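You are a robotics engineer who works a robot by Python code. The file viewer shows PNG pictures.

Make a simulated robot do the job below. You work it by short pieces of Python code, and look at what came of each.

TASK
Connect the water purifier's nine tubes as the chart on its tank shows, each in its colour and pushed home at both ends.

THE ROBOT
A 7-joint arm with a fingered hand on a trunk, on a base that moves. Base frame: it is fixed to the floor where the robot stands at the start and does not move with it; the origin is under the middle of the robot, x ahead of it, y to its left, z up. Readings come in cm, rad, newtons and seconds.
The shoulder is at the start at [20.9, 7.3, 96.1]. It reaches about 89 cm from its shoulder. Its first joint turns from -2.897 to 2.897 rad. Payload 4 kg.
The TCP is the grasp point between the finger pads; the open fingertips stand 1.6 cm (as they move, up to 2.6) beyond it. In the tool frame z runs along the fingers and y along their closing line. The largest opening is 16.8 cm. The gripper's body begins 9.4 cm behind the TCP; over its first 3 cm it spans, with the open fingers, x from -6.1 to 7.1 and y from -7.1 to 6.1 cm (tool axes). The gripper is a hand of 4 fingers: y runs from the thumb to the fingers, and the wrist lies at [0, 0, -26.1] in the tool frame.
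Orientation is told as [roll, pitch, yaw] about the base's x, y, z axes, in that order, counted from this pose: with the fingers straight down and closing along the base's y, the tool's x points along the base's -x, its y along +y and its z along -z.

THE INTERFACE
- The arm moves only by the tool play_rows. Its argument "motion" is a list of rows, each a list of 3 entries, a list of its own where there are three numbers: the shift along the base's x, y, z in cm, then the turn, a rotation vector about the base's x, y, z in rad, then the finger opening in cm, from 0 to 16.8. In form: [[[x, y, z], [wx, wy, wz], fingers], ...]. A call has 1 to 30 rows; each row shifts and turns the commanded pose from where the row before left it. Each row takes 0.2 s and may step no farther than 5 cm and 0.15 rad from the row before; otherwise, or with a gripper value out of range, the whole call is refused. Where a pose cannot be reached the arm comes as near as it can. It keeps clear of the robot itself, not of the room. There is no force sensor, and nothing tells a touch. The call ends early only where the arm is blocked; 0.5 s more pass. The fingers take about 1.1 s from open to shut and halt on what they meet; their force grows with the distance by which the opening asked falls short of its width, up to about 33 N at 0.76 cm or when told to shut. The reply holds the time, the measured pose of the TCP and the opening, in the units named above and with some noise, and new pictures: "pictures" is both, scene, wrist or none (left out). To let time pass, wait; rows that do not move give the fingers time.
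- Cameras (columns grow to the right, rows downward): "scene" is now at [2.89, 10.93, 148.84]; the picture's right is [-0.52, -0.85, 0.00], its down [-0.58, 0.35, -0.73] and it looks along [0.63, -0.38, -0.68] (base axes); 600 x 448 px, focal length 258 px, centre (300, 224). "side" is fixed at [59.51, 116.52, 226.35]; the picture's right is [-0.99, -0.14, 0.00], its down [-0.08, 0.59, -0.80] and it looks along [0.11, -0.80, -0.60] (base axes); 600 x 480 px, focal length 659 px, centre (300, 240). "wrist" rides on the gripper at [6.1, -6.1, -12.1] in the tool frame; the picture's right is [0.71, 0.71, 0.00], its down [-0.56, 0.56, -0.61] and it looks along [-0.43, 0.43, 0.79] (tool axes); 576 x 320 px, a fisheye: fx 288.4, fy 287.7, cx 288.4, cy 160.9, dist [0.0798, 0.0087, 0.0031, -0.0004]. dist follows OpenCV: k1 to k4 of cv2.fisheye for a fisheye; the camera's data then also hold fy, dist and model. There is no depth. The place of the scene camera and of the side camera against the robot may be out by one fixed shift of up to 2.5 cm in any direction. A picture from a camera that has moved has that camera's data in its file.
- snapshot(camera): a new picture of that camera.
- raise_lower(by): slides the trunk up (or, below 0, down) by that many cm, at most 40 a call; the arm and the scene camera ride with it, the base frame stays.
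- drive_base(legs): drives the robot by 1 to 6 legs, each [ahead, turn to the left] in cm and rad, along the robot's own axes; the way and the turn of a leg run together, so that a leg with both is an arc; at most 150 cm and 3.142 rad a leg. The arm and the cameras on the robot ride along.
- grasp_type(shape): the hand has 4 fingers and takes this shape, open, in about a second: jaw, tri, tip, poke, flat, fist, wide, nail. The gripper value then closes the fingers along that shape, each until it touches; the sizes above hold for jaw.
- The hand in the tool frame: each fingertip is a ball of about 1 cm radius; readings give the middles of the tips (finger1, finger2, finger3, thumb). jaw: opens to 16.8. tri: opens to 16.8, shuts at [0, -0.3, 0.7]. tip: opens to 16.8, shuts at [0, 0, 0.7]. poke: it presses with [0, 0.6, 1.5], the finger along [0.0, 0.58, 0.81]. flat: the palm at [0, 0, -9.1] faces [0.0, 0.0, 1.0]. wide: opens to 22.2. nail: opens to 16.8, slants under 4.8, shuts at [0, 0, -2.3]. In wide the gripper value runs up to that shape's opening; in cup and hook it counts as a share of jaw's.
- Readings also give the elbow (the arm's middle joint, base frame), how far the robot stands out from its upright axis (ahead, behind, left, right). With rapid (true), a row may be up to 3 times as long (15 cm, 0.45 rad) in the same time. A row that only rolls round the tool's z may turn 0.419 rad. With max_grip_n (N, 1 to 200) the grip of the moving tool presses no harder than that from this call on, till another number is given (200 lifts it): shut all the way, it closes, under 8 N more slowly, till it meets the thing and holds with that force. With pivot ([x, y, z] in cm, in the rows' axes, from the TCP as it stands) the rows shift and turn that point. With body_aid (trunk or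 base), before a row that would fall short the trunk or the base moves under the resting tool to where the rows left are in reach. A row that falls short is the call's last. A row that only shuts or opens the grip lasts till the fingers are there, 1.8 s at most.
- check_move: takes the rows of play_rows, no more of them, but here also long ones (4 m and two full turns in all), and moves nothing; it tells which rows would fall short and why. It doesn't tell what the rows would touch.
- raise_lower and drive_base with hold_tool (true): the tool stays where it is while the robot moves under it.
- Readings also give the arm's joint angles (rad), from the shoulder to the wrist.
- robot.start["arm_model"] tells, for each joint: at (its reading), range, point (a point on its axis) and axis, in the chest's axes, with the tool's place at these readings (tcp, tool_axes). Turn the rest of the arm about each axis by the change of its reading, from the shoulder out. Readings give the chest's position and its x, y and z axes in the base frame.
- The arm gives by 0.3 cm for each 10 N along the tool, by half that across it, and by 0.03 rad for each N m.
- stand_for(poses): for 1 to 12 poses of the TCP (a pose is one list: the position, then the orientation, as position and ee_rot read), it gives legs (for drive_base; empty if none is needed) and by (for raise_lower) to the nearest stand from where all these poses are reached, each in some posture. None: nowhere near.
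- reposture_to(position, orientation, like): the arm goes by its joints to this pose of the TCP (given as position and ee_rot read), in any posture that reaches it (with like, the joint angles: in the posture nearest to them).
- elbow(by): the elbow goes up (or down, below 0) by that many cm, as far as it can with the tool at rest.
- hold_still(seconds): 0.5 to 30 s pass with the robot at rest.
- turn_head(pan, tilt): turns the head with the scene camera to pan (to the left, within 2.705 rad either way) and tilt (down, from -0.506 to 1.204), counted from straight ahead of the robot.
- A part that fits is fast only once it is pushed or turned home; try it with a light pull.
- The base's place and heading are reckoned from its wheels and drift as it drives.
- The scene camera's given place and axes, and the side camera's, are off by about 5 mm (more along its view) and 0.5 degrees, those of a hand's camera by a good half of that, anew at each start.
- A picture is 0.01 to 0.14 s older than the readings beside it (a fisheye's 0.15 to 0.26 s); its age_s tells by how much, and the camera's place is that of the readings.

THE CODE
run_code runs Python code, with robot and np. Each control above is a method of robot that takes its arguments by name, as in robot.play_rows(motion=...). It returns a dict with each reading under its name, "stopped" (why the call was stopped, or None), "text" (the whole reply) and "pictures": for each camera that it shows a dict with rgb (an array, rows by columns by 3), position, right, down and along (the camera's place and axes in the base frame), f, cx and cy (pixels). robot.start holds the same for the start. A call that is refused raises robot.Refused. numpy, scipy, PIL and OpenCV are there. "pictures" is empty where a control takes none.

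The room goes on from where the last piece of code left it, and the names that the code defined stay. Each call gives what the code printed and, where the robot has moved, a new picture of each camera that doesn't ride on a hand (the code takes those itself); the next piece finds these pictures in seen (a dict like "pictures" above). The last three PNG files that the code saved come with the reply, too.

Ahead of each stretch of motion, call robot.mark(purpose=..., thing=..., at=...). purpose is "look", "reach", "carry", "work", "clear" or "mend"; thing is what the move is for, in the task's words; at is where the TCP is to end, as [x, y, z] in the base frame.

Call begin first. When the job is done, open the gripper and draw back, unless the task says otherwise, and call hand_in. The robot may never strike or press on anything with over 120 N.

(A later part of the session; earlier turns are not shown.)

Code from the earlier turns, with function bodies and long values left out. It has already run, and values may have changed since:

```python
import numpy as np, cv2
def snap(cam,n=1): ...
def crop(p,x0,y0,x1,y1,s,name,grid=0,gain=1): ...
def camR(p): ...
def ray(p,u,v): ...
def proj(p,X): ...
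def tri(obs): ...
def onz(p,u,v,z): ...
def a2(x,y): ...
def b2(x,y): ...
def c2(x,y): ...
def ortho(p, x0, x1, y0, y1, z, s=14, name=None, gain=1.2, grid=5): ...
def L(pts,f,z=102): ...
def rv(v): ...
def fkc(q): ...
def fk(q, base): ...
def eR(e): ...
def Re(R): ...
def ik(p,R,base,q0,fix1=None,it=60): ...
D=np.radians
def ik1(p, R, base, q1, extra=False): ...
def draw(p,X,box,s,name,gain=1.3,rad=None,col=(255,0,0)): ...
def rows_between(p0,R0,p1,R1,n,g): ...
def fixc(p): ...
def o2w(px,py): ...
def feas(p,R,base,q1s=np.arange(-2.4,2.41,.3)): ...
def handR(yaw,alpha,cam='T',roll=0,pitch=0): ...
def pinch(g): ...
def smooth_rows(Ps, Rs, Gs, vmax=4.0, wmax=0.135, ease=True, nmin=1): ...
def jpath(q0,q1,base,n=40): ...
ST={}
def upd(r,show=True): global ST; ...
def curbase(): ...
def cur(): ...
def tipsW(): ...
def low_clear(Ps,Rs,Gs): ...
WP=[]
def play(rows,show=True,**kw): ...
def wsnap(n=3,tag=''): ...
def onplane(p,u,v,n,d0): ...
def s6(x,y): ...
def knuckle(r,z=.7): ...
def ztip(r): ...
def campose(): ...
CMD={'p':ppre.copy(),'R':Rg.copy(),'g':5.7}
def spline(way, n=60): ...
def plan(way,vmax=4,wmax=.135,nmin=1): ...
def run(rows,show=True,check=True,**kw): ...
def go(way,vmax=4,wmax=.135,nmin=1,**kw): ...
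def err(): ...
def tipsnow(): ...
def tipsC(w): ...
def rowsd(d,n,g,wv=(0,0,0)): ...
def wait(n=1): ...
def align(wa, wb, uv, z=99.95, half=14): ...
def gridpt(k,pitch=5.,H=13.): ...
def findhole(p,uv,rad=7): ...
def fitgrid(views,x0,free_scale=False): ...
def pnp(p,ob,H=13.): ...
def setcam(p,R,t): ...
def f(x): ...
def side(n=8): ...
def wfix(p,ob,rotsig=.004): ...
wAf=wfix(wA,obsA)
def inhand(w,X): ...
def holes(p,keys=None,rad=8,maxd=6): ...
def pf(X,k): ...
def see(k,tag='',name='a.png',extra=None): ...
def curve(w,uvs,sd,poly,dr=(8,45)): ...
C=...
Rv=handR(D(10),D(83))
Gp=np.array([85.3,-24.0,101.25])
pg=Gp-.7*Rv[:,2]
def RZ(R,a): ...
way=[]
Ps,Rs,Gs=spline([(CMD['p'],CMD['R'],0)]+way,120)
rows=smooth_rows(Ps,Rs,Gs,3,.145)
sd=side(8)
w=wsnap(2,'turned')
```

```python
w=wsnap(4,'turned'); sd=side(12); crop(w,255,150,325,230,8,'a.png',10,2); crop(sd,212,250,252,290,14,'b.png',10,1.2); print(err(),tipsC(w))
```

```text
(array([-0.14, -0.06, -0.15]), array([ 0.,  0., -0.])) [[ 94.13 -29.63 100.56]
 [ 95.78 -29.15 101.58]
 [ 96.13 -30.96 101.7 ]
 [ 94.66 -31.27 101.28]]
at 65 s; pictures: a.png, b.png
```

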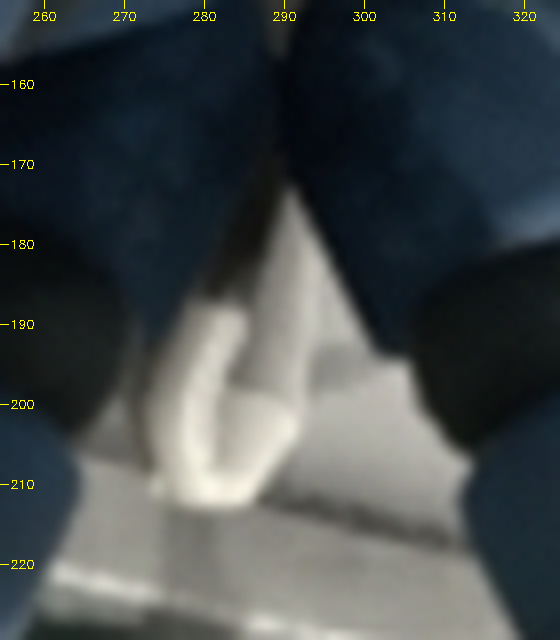

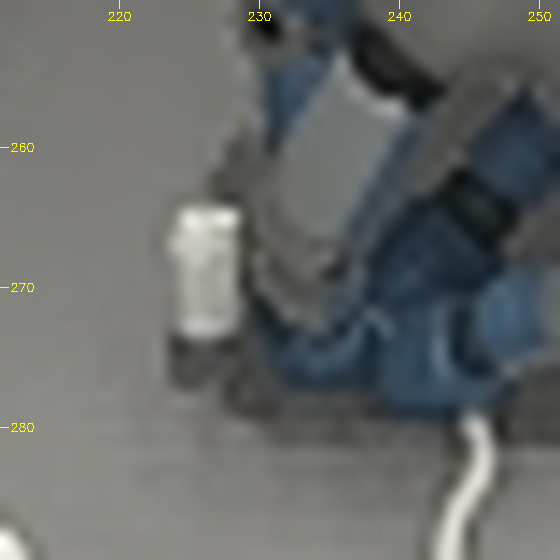

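```python
print(tri([(w,281,208),(sd,226.5,265.3)]),tri([(w,286,176),(sd,226.3,273)]))
draw(sd,[[98.5,-30.5,99],[98.5,-30.5,101],[98.5,-30.5,103]],(212,250,252,290),14,'b.png',1.6)
sc=snap('scene',8); crop(sc,215,140,285,205,9,'a.png',10,1.4)
```

```text
(array([ 98.58, -29.59, 103.87]), [0.06, 0.06]) (array([ 98.84, -29.38, 101.36]), [0.27, 0.27])
at 65 s; pictures: b.png, a.png
```

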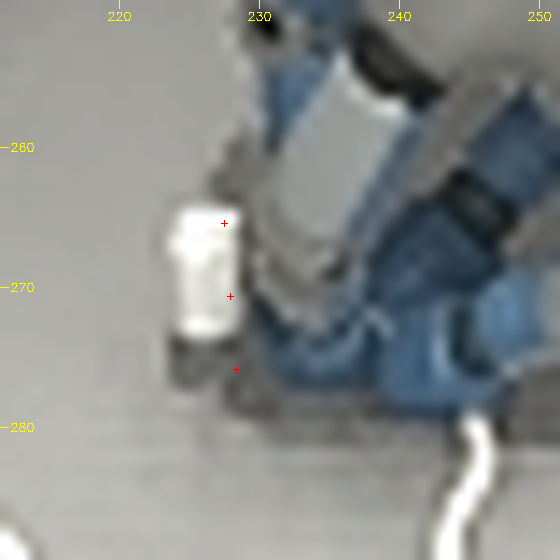

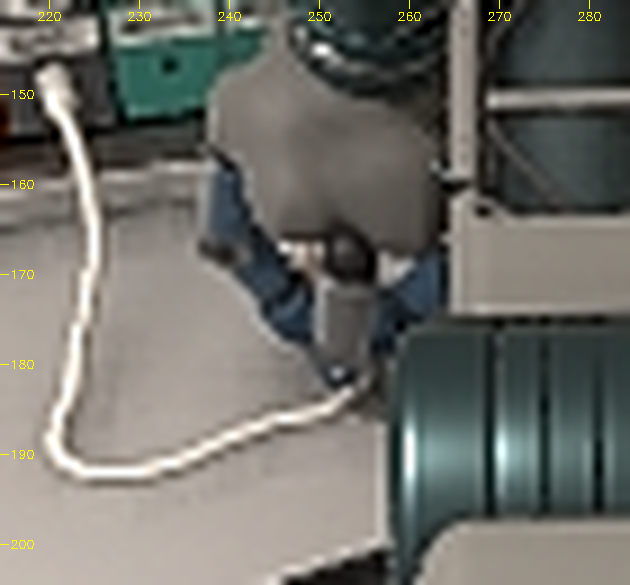

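```python
robot.mark(purpose='carry',thing='white tube',at=[90.3,-30.5,101])
R1=RZ(handR(D(-2),D(71)),-D(197)); R2=RZ(handR(D(-2),D(79)),-D(197))
r=go([(np.array([93.2,-30.4,101.7]),R1,0),(np.array([90.2,-30.5,101.15]),R2,0)],vmax=1.2,wmax=.06)
sd=side(8); crop(sd,200,245,290,315,9,'a.png',10,1.1)
robot.mark(purpose='clear',thing='white tube',at=[88,-30,108])
r=run(rowsd([0,0,.3],1,4)+rowsd([0,0,0],1,4)+rowsd([-1,0,5],2,4)+wait(1))
sd=side(8); w=wsnap(2,'laid'); crop(sd,200,245,290,315,9,'b.png',10,1.1); crop(w,0,0,576,320,1.5,'c.png',20,1.5)
```

```text
t 66.8 p [90.11, -30.42, 101.28] e [0.092, -0.168, -0.536] g 0.01 q [0.115, 0.311, 1.002, 0.485, -0.688, 1.449, -0.784] chest [14.91, -11.44, 109.92]  
NOT RUN: would fall short: row 4 (row 4: the arm can't take that pose from this posture; short by 1.7 cm and 0.0 rad; another posture of the arm reaches the last pose; with body_aid the robot looks for a place from which the rows are in reach)
fingertips at the last pose, as now bent (base frame): [[88.3, -29.8, 105.2], [90.0, -29.2, 105.7], [90.3, -31.0, 105.7], [88.8, -31.3, 105.6]]
at 67 s; pictures: scene, side, a.png, b.png, c.png
```

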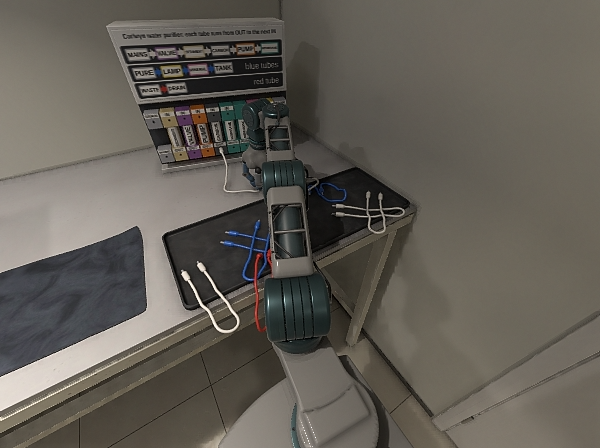

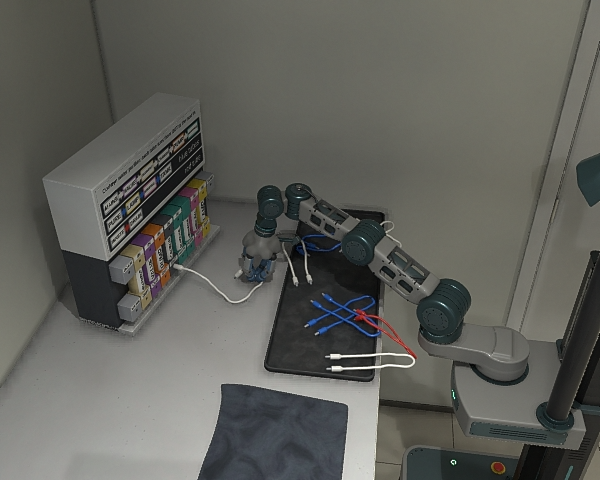

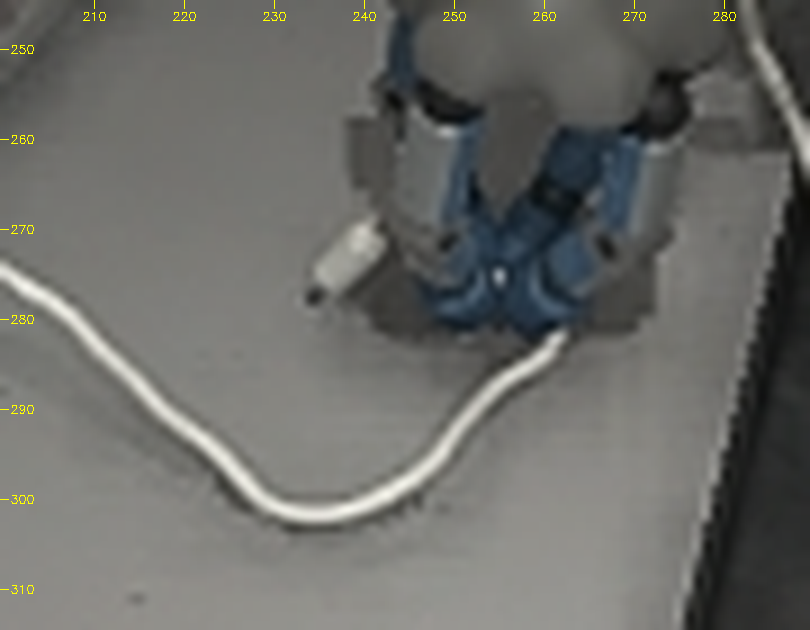

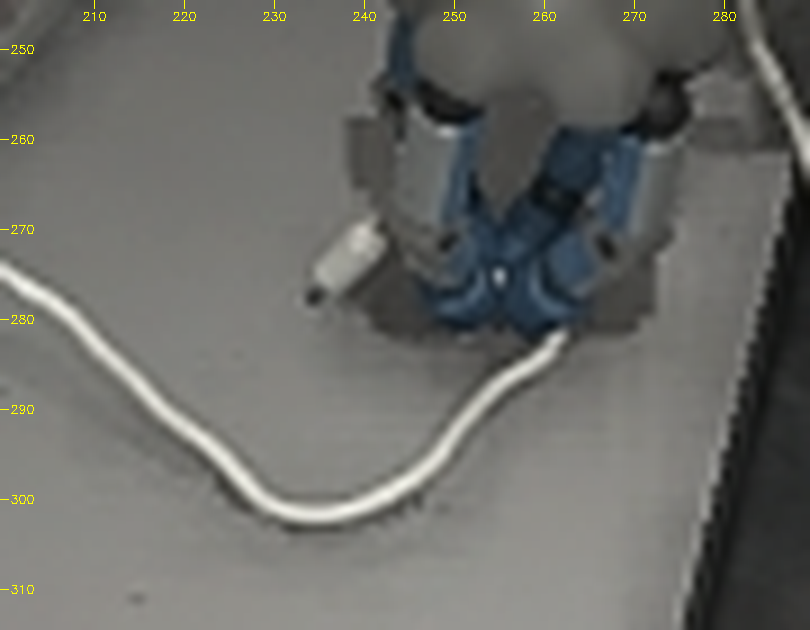

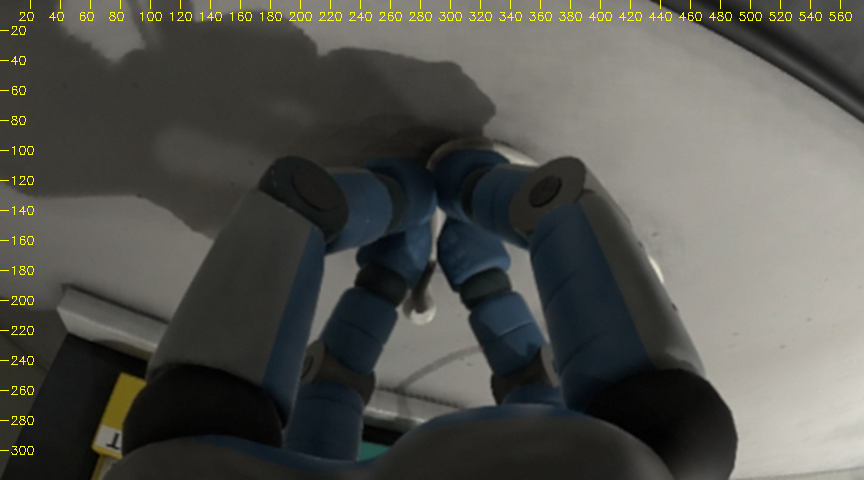

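```python
r=run(rowsd([0,0,.2],1,4)+rowsd([0,0,0],1,4),show=False)
way=[(np.array([89.3,-30.2,105]),RZ(handR(D(-2),D(70)),-D(197)),4.),(np.array([88.5,-29.8,109]),RZ(handR(D(-3),D(60)),-D(160)),4.),(np.array([88.5,-29.5,110.5]),RZ(handR(D(-4),D(50)),-D(80)),4.),(np.array([89,-29.3,110]),handR(D(0),D(40)),4.)]
Ps,Rs,Gs=spline([(CMD['p'],CMD['R'],4)]+way,120); rows=smooth_rows(Ps,Rs,Gs,3,.145); print(len(rows))
r=run(rows+wait(1))
sd=side(8); w=wsnap(3,'laid'); crop(sd,200,245,290,315,9,'b.png',10,1.1); crop(w,140,20,440,300,3,'c.png',20,1.4)
```

```text
27
t 73.8 p [88.91, -29.32, 109.97] e [-0.704, 0.569, 2.137] g 4.08 q [-0.712, 1.482, 0.62, 1.196, -0.665, 0.511, 2.164] chest [14.87, -11.32, 110.49]
at 74 s; pictures: scene, side, b.png, c.png
```

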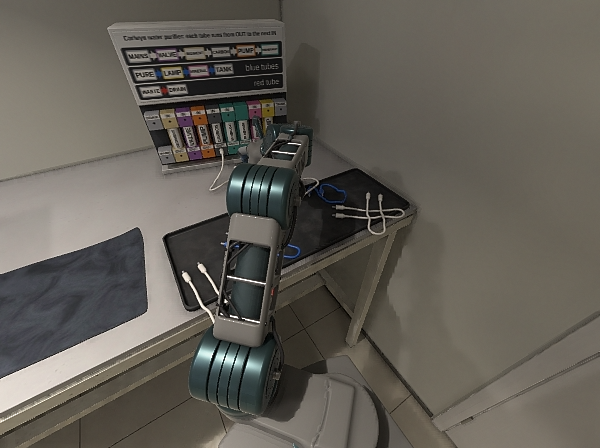

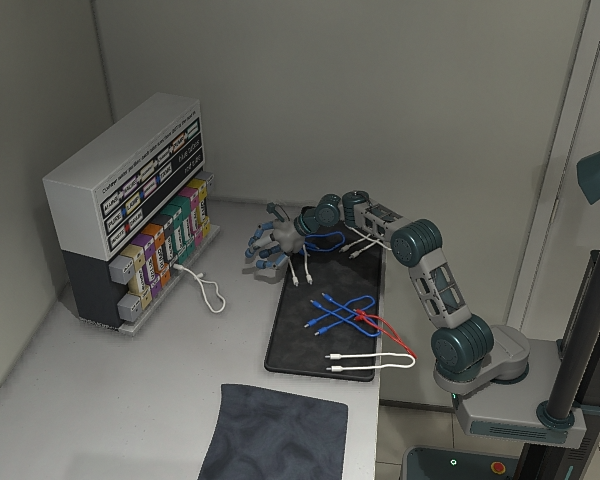

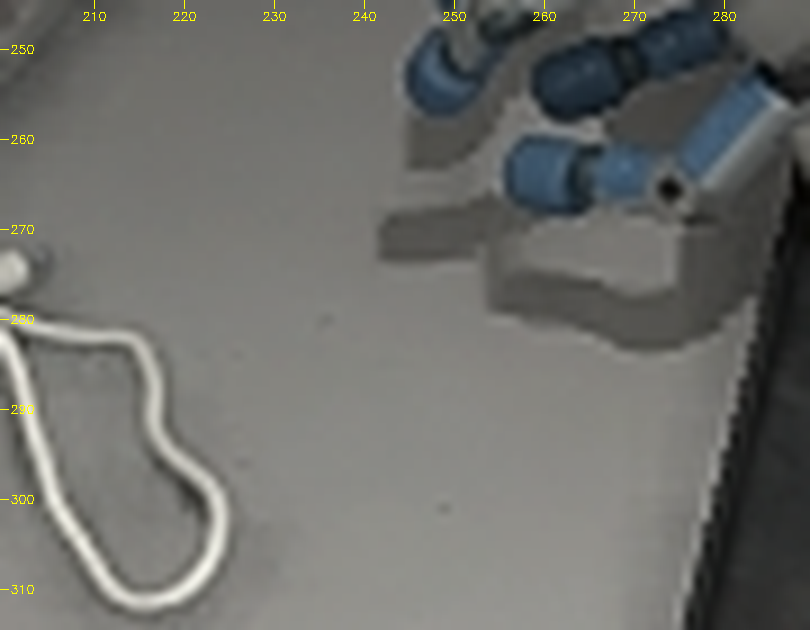

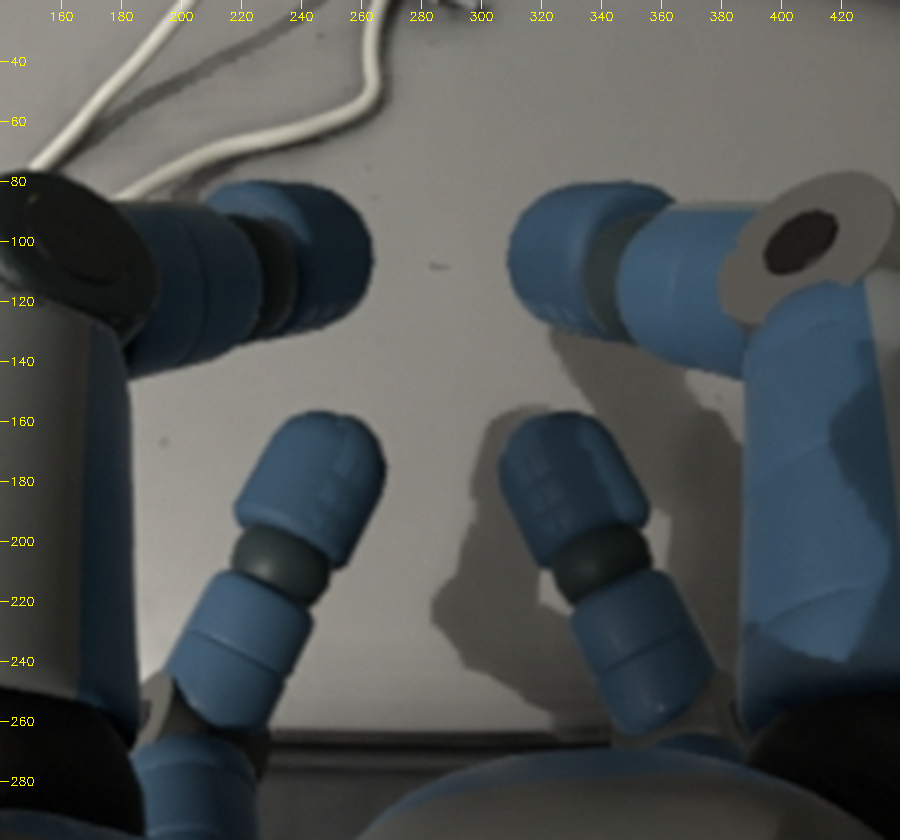

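```python
sd=side(12); crop(sd,168,255,232,318,14,'a.png',10,1.2); crop(w,180,0,340,70,6,'b.png',10,1.5); sc=snap('scene',10); crop(sc,195,135,265,200,11,'c.png',10,1.4)
```

```text
at 74 s; pictures: a.png, b.png, c.png
```

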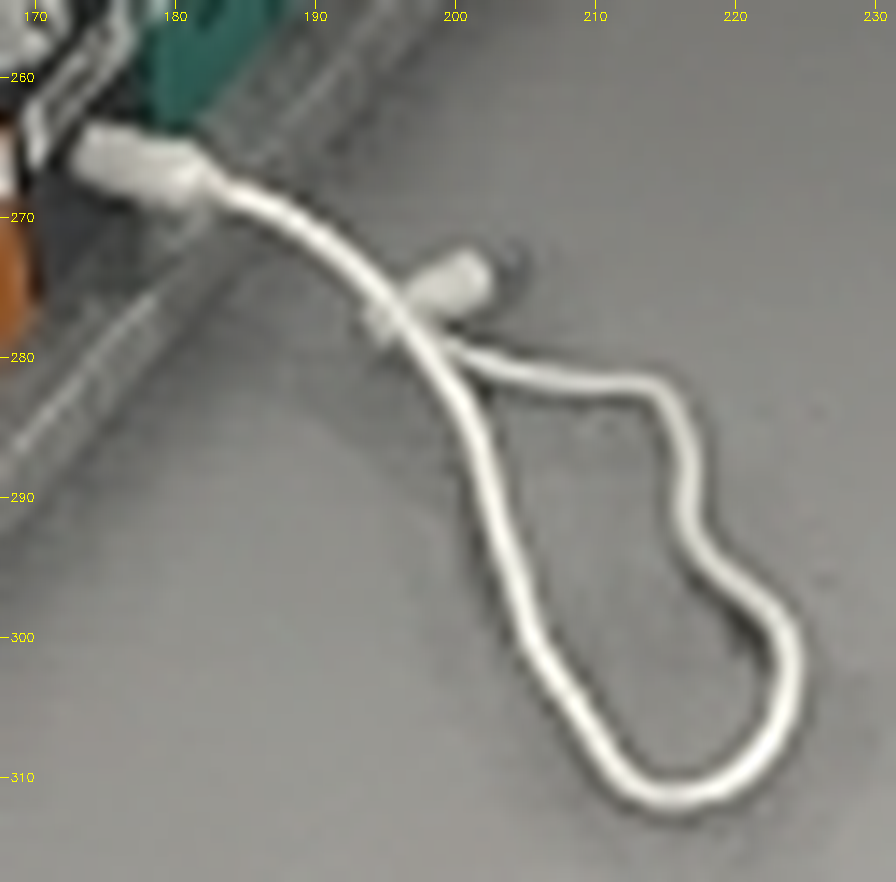

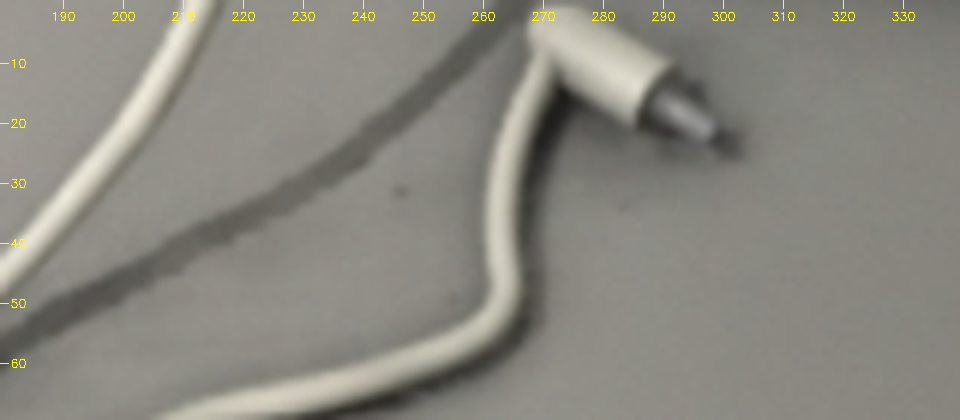

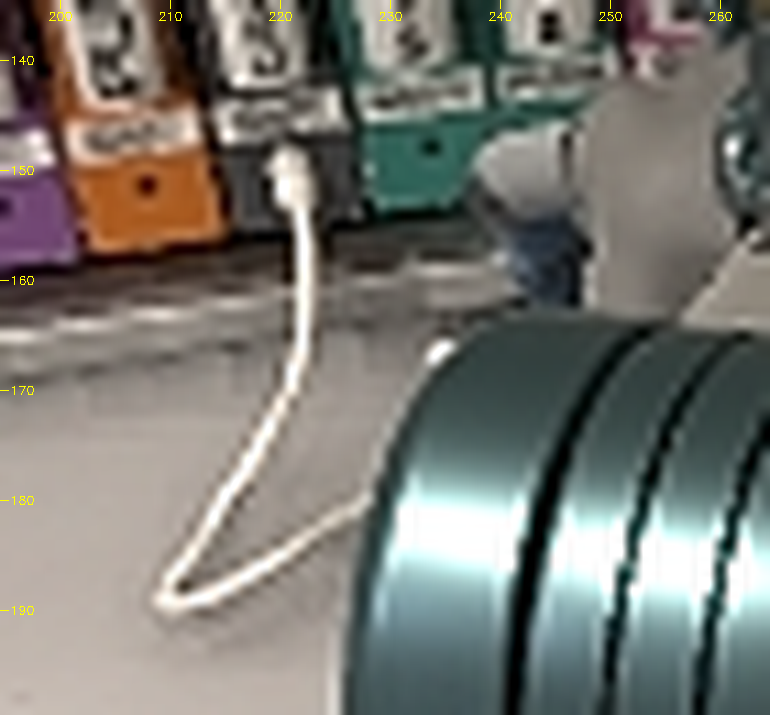

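```python
C=curve(w,[(270,9),(265.5,20),(263,33),(263.5,47),(258,56),(240,62.5),(215,69)],sd,[(196,278.3),(200,279.7),(205,281),(210,281.8),(214,282),(216,284.5),(216.7,288),(216.3,292),(218.5,295.3),(222.5,298.5)])
print(C)
print('tip',tri([(w,297.5,21),(sd,204,273.7)]),'front',tri([(w,288.5,15.5),(sd,201.3,274.3)]),'rear',tri([(w,271,3),(sd,196,276.5)]))
print(onz(sd,194.3,277.5,100.3))
print('first leg',curve(w,[(211,2),(200,20),(180,45)],sd,[(190,271),(196,277),(200.5,283),(203,292),(205.5,300)]))
ww=[x for x in WP if x['tag']=='wayA'][0]; 
for uv in [(129,160),(483,162),(129,168),(481,171)]:
    print(uv,[pf(onz(wAf,*uv,z),'b4') for z in (99,101,101.7)])
```

```text
[[107.38 -27.28  99.7 ]
 [105.9  -26.84  99.63]
 [104.26 -26.62  99.52]
 [102.58 -26.71  99.38]
 [101.5  -26.2   99.39]
 [100.64 -24.47  99.63]
 [100.01 -22.    99.63]]
tip (array([105.89, -30.19,  99.35]), [0.05, 0.05]) front (array([106.39, -29.26,  99.77]), [0.02, 0.02]) rear (array([107.51, -27.4 , 100.41]), [0.07, 0.07])
[107.87 -26.94 100.3 ]
first leg [[105.04 -22.04 103.67]
 [103.91 -20.8  102.5 ]
 [102.51 -18.31 100.57]]
(129, 160) [array([ 2.18, 24.9 , -7.05]), array([ 0.53, 23.34, -5.05]), array([-0.05, 22.8 , -4.35])]
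(483, 162) [array([  2.34, -30.4 ,  -7.05]), array([  0.68, -28.42,  -5.05]), array([  0.09, -27.73,  -4.35])]
(129, 168) [array([ 0.64, 24.3 , -7.05]), array([-0.92, 22.78, -5.05]), array([-1.46, 22.25, -4.35])]
(481, 171) [array([  0.52, -29.15,  -7.05]), array([ -1.02, -27.26,  -5.05]), array([ -1.56, -26.59,  -4.35])]
at 74 s; pictures: none, as the robot has not moved
```

```python
yw=D(-5); Rg=handR(yw,D(37)); G0=np.array([104.2,-26.62,100.0]); pg=G0-Rg@pinch(1.2)
robot.mark(purpose='reach',thing='white tube',at=[float(x) for x in pg])
r=go([(np.array([99,-27.5,107.]),Rg,2.2),(pg+[0,0,1.6],Rg,2.2)],vmax=3.2); run(wait(1),False,False)
w=wsnap(3,'over tube'); sd=side(8); print(err(),ST['fingertips'])
draw(w,np.vstack([C[:5],tipsC(w)]),(190,40,390,260),4,'a.png',1.5,rad=[.3]*5+[.9]*4)
```

```text
t 75.7 p [104.31, -26.35, 102.94] e [-0.755, 0.597, 2.021] g 2.35 q [-0.487, 0.934, 0.993, 0.801, -0.321, 0.436, 2.272] chest [14.82, -11.4, 110.08]  
(array([ 0.12,  0.27, -0.04]), array([ 0.,  0., -0.])) [[2.05, -0.01, 0.63], [0.0, 1.95, 0.71], [-1.98, -0.02, 0.7], [0.03, -2.04, 0.56]]
at 76 s; pictures: scene, side, a.png
```

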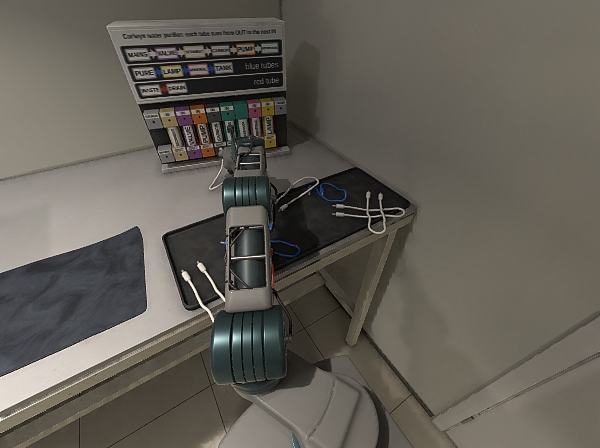

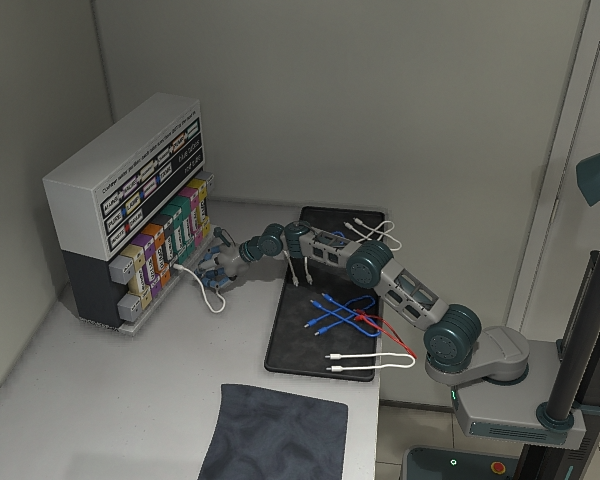

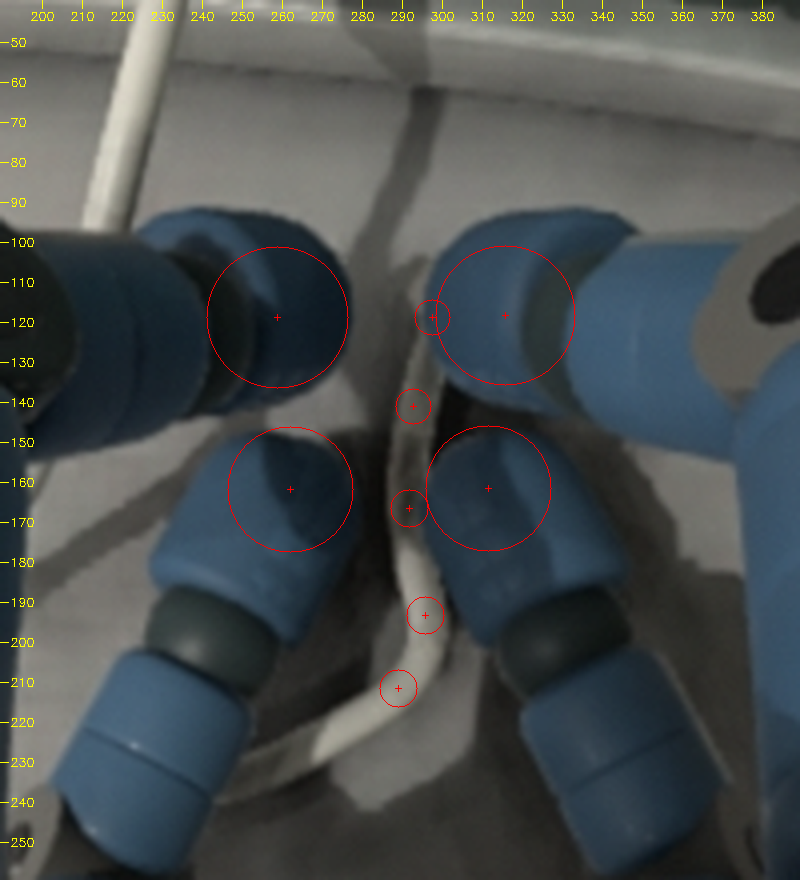

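```python
Rg=handR(yw,D(42)); G0=np.array([104.3,-26.92,99.95]); pg=G0-Rg@pinch(1.2)
r=go([(pg+[0,0,.1],Rg,2.2)],vmax=.7,wmax=.05); run(wait(1),False,False); print(err(),ST['fingertips'],tipsW()[1:3], fk(np.array(ST['joint angles']),curbase())[0]-CMD['p'])
w=wsnap(2,'astride'); draw(w,tipsC(w),(210,80,370,240),4,'a.png',1.5,rad=.9)
r=run(rowsd([0,0,-.15],1,2.2)+rowsd([0,0,0],1,0)+rowsd([0,0,0],1,0),max_grip_n=12); print(err(),ST['fingertips'],tipsW()[1:3])
w=wsnap(2,'shut'); draw(w,tipsC(w),(210,80,370,240),4,'b.png',1.5,rad=.9)
```

```text
t 77.3 p [104.44, -26.78, 101.54] e [-0.67, 0.554, 2.069] g 2.34 q [-0.391, 0.812, 1.023, 0.738, -0.295, 0.548, 2.283] chest [14.82, -11.41, 110.09]  
(array([0.01, 0.2 , 0.18]), array([ 0., -0., -0.])) [[2.05, -0.01, 0.63], [0.04, 2.0, 0.62], [-1.94, 0.07, 0.7], [0.03, -2.04, 0.56]] [[103.85 -28.17 100.11]
 [104.13 -25.42 100.04]] [-0.03 -0.04  0.19]
t 79.9 p [104.52, -26.89, 101.27] e [-0.67, 0.554, 2.069] g 0.01 q [-0.389, 0.81, 1.026, 0.738, -0.295, 0.545, 2.281] chest [14.81, -11.41, 110.08]  
(array([0.01, 0.03, 0.12]), array([ 0., -0., -0.])) [[0.98, -0.07, 1.0], [0.0, 1.19, 0.75], [-1.3, 0.01, 0.77], [0.02, -0.94, 0.89]] [[104.44 -27.73 100.14]
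 [104.56 -25.98 100.07]]
at 81 s; pictures: scene, side, a.png, b.png
```

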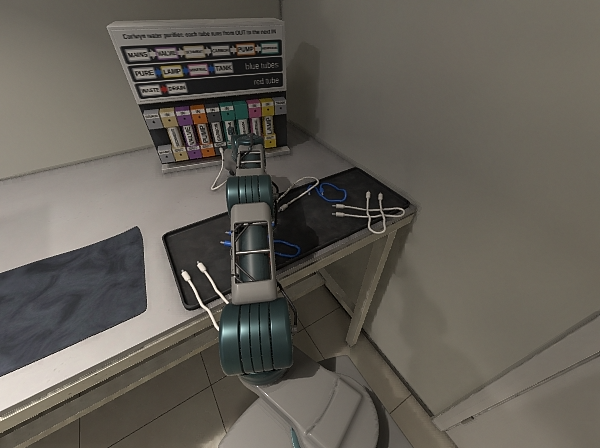

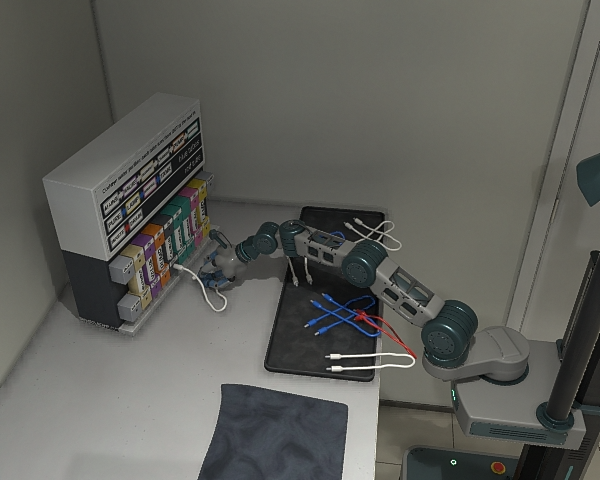

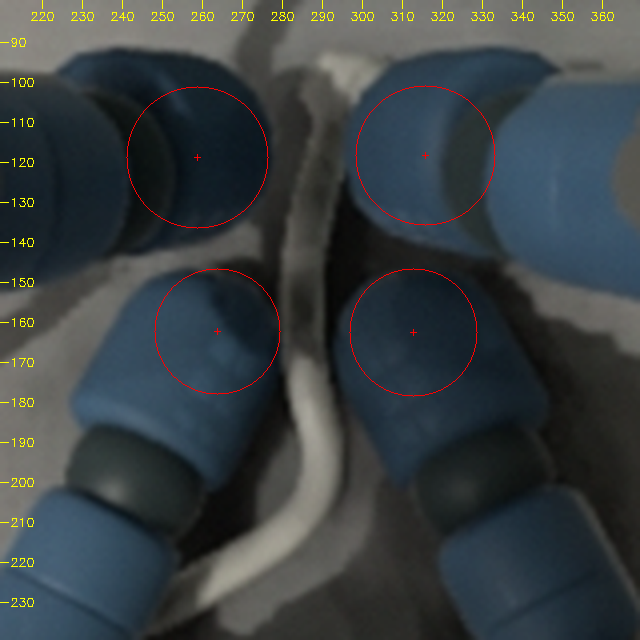

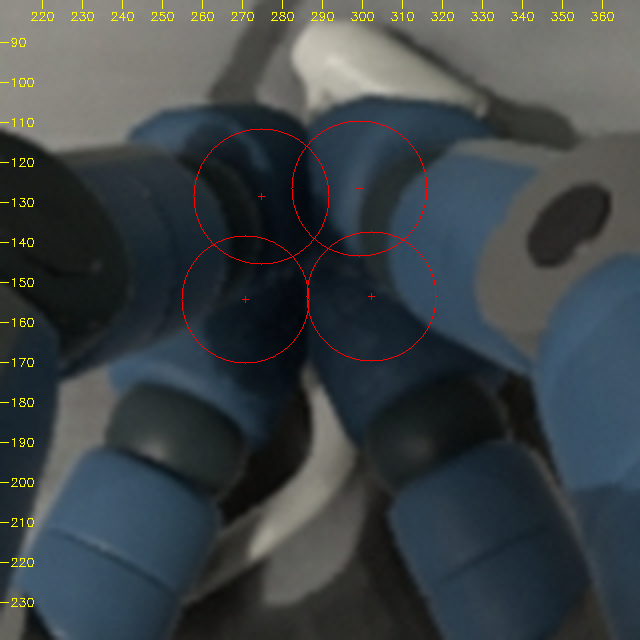

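```python
robot.mark(purpose='carry',thing='white tube',at=[101,-26.7,104])
r=run(rowsd([-.3,0,1.5],3,0)+wait(2)); print(err(),ST['fingertips'],tipsW()[1:3])
w=wsnap(2,'lift'); draw(w,tipsC(w),(210,70,370,240),4,'b.png',1.5,rad=.9); sd=side(8); crop(sd,175,250,245,318,9,'a.png',10,1.2)
```

```text
t 82.0 p [104.12, -26.73, 102.53] e [-0.668, 0.553, 2.071] g 0.01 q [-0.394, 0.819, 0.993, 0.75, -0.302, 0.565, 2.29] chest [14.85, -11.41, 110.08]  
(array([ 0.03,  0.24, -0.11]), array([ 0., -0., -0.])) [[0.98, -0.07, 1.0], [0.01, 1.16, 0.87], [-1.13, -0.03, 0.74], [0.02, -0.94, 0.89]] [[104.15 -27.56 101.34]
 [104.22 -25.91 101.46]]
at 84 s; pictures: scene, side, b.png, a.png
```

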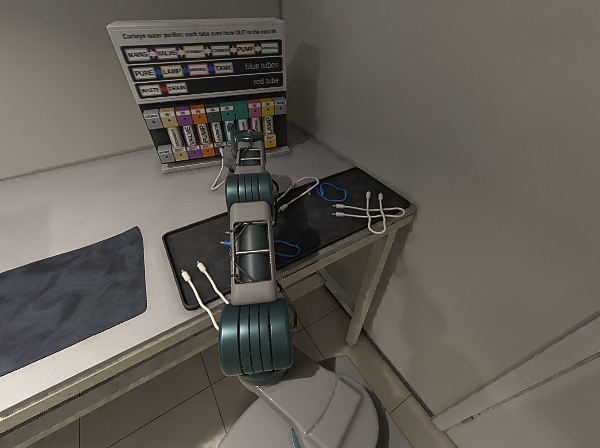

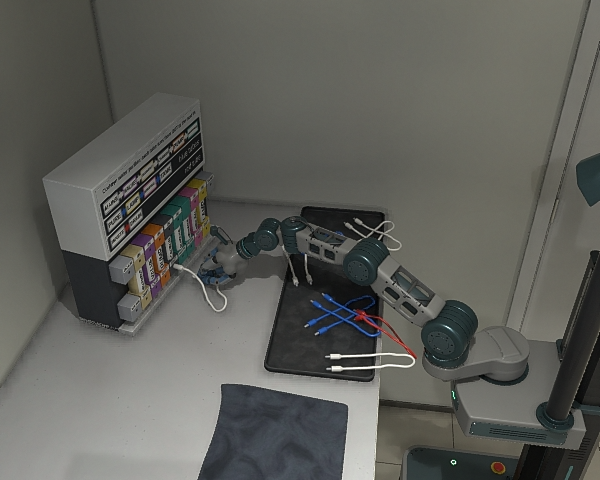

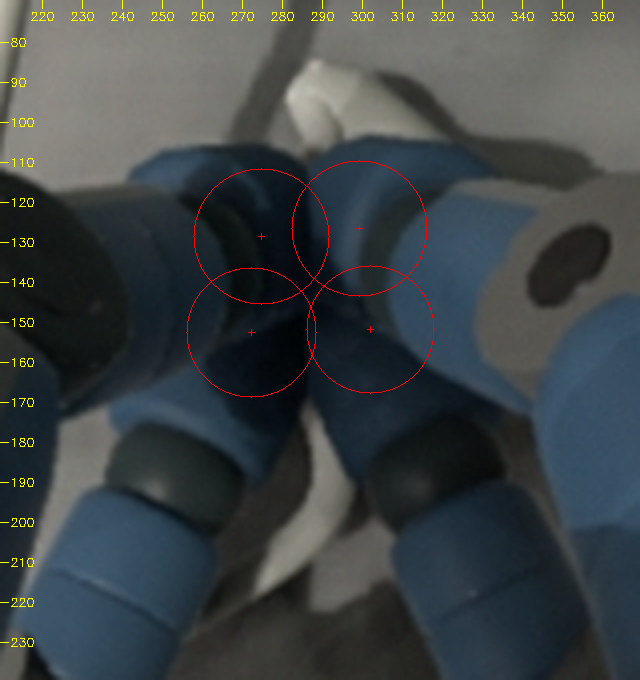

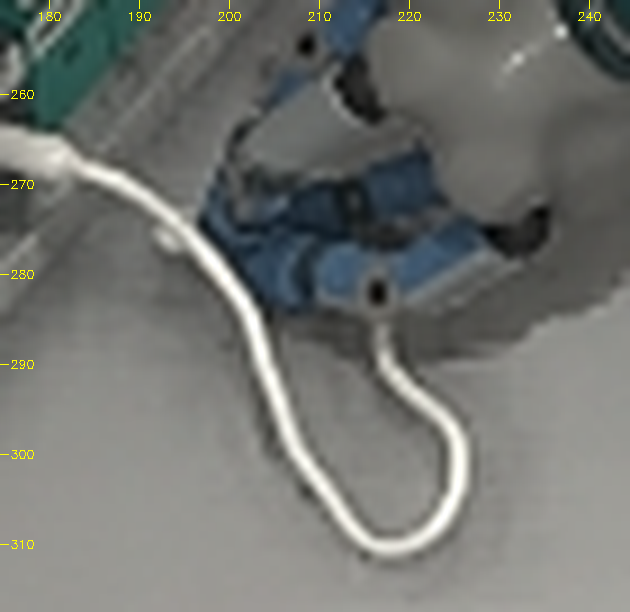

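```python
r=run(rowsd([-1.5,0,4],4,0)+wait(3)); print(err(),ST['fingertips'],tipsW()[1:3])
w=wsnap(2,'lift'); draw(w,tipsC(w),(210,60,370,240),4,'b.png',1.5); sd=side(8); crop(sd,175,245,245,318,9,'a.png',10,1.2)
```

```text
t 87.7 p [102.79, -26.93, 106.55] e [-0.668, 0.553, 2.071] g 0.01 q [-0.4, 0.845, 0.899, 0.784, -0.333, 0.625, 2.309] chest [14.84, -11.41, 110.08]  
(array([-0.  ,  0.11, -0.27]), array([ 0., -0., -0.])) [[0.98, -0.07, 1.0], [0.01, 1.16, 0.87], [-1.13, -0.03, 0.74], [0.02, -0.94, 0.89]] [[102.82 -27.76 105.36]
 [102.89 -26.11 105.48]]
at 90 s; pictures: scene, side, b.png, a.png
```

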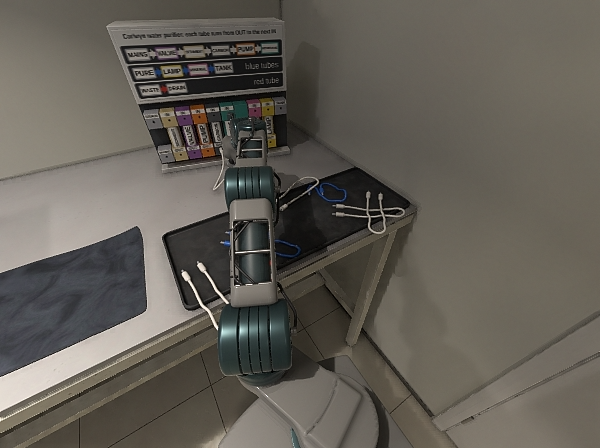

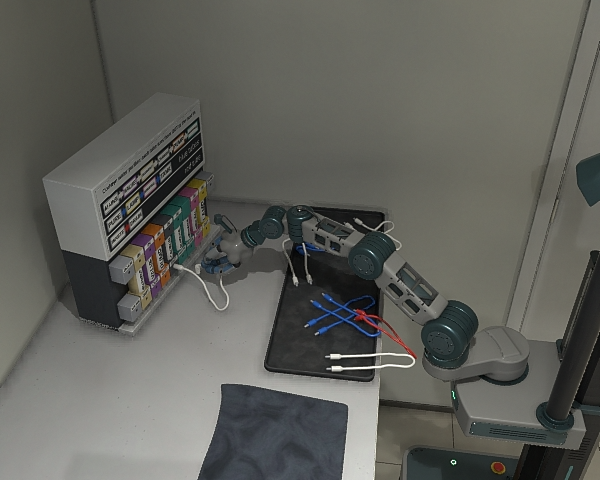

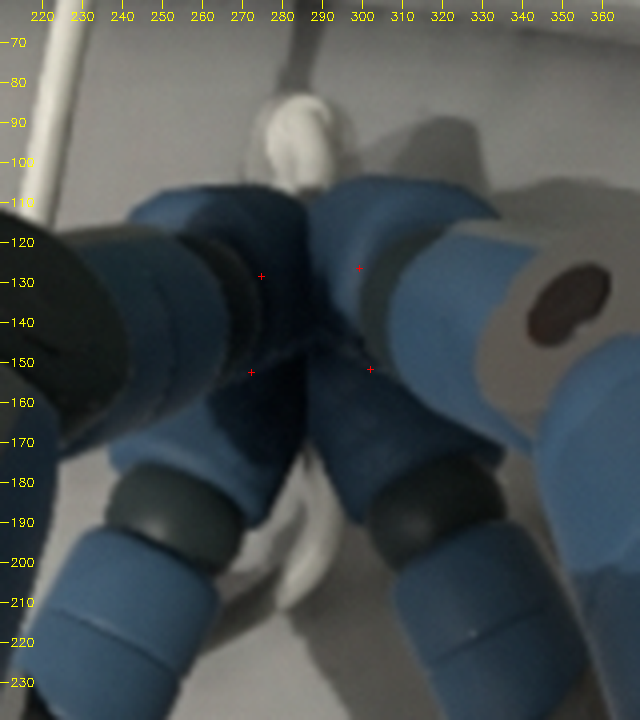

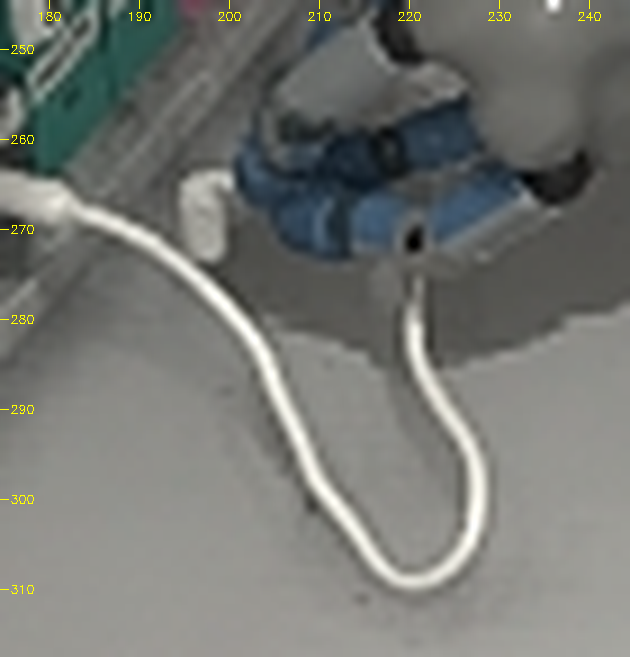

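```python
robot.mark(purpose='carry',thing='white tube',at=[98.2,-26.6,101.5])
p0=CMD['p'].copy()
r=go([(p0+[-.5,0,-1.9],Rg,0),(p0+[-2.8,.2,-3.6],Rg,0),(p0+[-4.6,.4,-5.35],Rg,0)],vmax=1.0); run(wait(1),False,False); print(err(),tipsW()[1:3])
w=wsnap(2,'laid2'); draw(w,tipsC(w),(210,20,370,240),3.5,'b.png',1.5); sd=side(8); crop(sd,175,245,255,318,9,'a.png',10,1.2)
```

```text
t 92.2 p [98.11, -26.44, 101.28] e [-0.668, 0.554, 2.067] g 0.01 q [-0.66, 1.187, 0.883, 1.009, -0.363, 0.433, 2.208] chest [14.82, -11.35, 110.24]  
(array([ 0.03,  0.16, -0.06]), array([ 0., -0., -0.])) [[ 98.15 -27.25 100.08]
 [ 98.23 -25.61 100.2 ]]
at 95 s; pictures: scene, side, b.png, a.png
```

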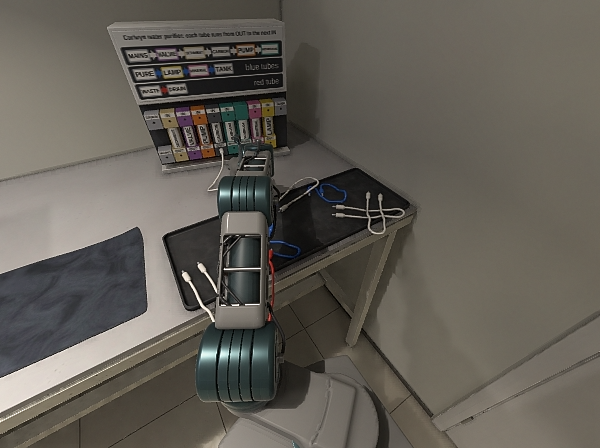

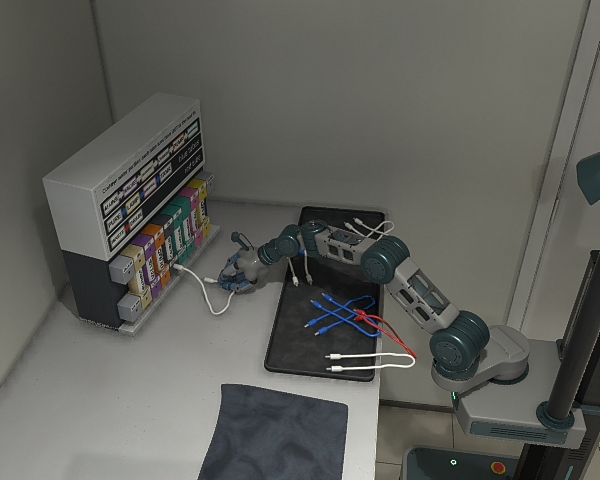

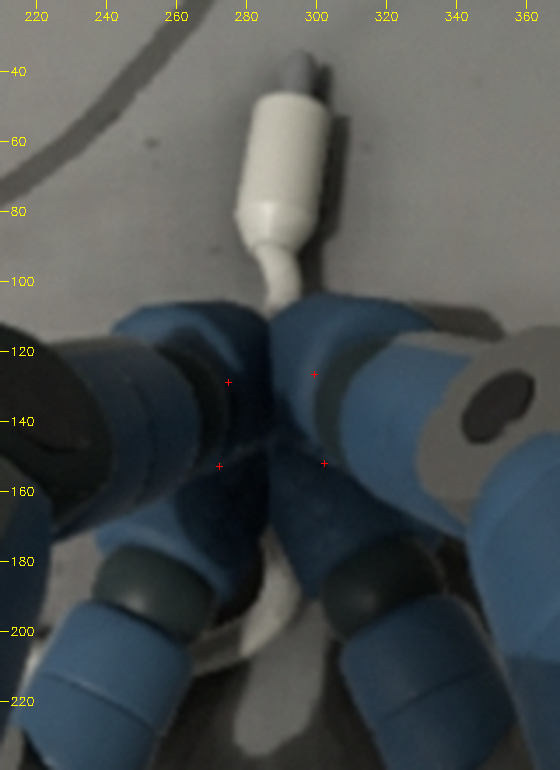

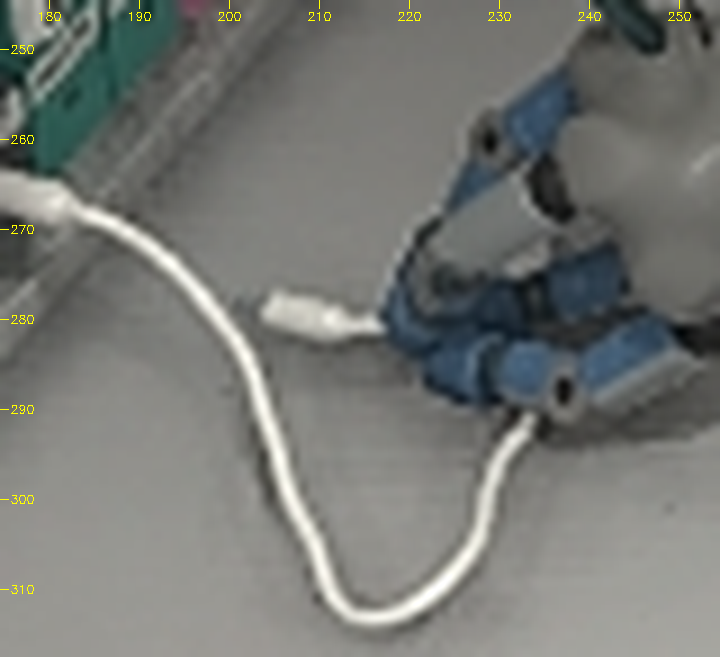

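```python
robot.mark(purpose='reach',thing='white tube',at=[101.8,-26.8,101.4])
r=run(rowsd([0,0,.3],1,2.6)+rowsd([0,0,0],3,2.6)); print(ST['fingertips'])
w=wsnap(2,'loose'); draw(w,tipsC(w),(210,0,370,240),3.5,'b.png',1.5); sd=side(8); crop(sd,175,245,255,318,9,'a.png',10,1.2)
```

```text
t 96.3 p [98.14, -26.37, 101.66] e [-0.672, 0.554, 2.068] g 2.68 q [-0.656, 1.183, 0.88, 1.005, -0.365, 0.442, 2.211] chest [14.8, -11.35, 110.24]  
[[2.16, 0.03, 0.75], [0.07, 2.21, 0.66], [-2.18, 0.06, 0.66], [-0.04, -2.27, 0.71]]
at 96 s; pictures: scene, side, b.png, a.png
```

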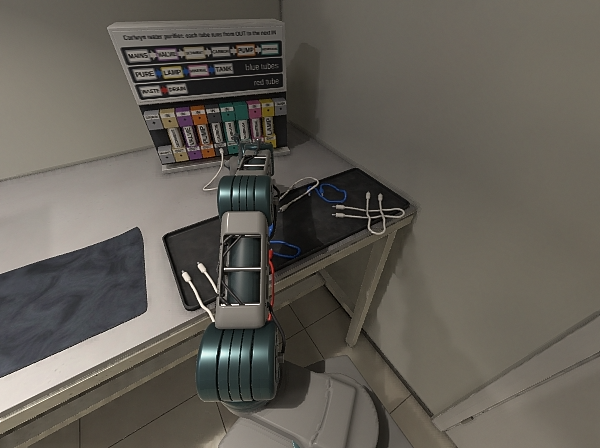

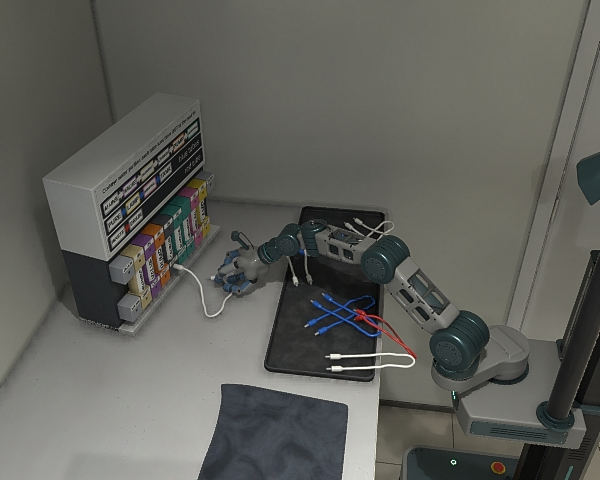

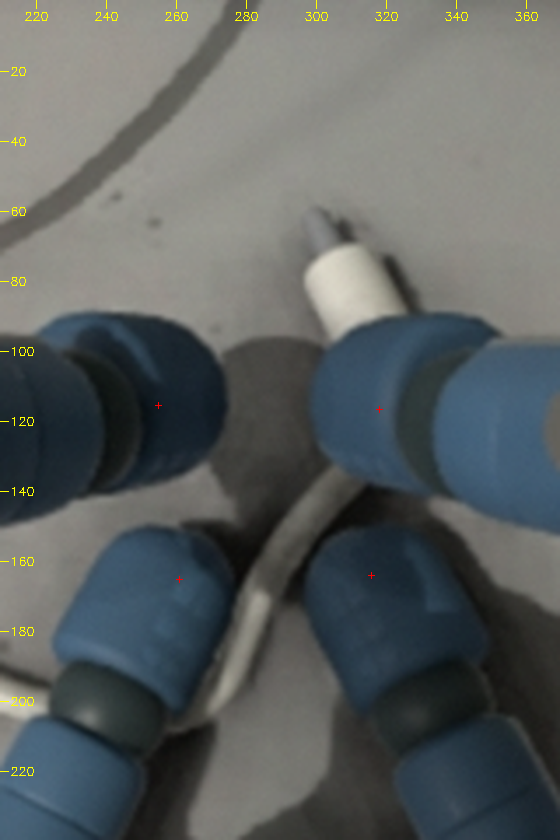

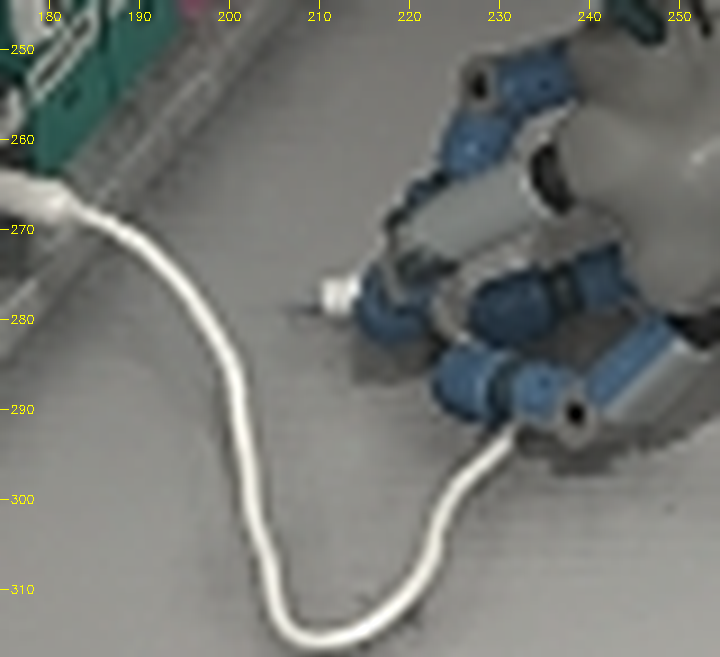

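```python
T=onz(w,300,61.5,99.6); F=onz(w,307.5,78,99.75); ax=(T-F)/np.linalg.norm(T-F); N=T-3.95*ax; print(T,F,N,np.degrees(np.arctan2(ax[1],ax[0])),proj(w,N),[onz(w,*uv,99.5) for uv in [(308,138),(292,155),(283,173),(272,200)]],tipsC(w)[1:3].mean(0))
def wview(tag,box=(210,20,370,240),s=3.5,name='b.png',pts=None,rad=None,n=2):
    w=wsnap(n,tag); draw(w,tipsC(w) if pts is None else np.vstack([pts]),box,s,name,1.5,rad=rad); return w
d=N-tipsC(w)[1:3].mean(0); d[2]=0; print(d)
r=run(rowsd(d*.55,3,2.6)+wait(2))
w=wview('slide')
```

```text
[104.28 -27.76  99.6 ] [102.99 -28.09  99.75] [100.48 -28.73 100.04] 14.28548604787038 [323.15 113.21] [array([ 99.19, -27.73,  99.5 ]), array([ 98.24, -26.69,  99.5 ]), array([ 97.23, -26.07,  99.5 ]), array([ 95.72, -25.31,  99.5 ])] [ 97.61 -26.41 100.01]
[ 2.87 -2.32  0.  ]
t 97.5 p [99.52, -27.63, 101.76] e [-0.67, 0.552, 2.072] g 2.64 q [-0.571, 1.093, 0.916, 0.935, -0.368, 0.473, 2.225] chest [14.77, -11.33, 110.24]
at 98 s; pictures: scene, side, b.png
```

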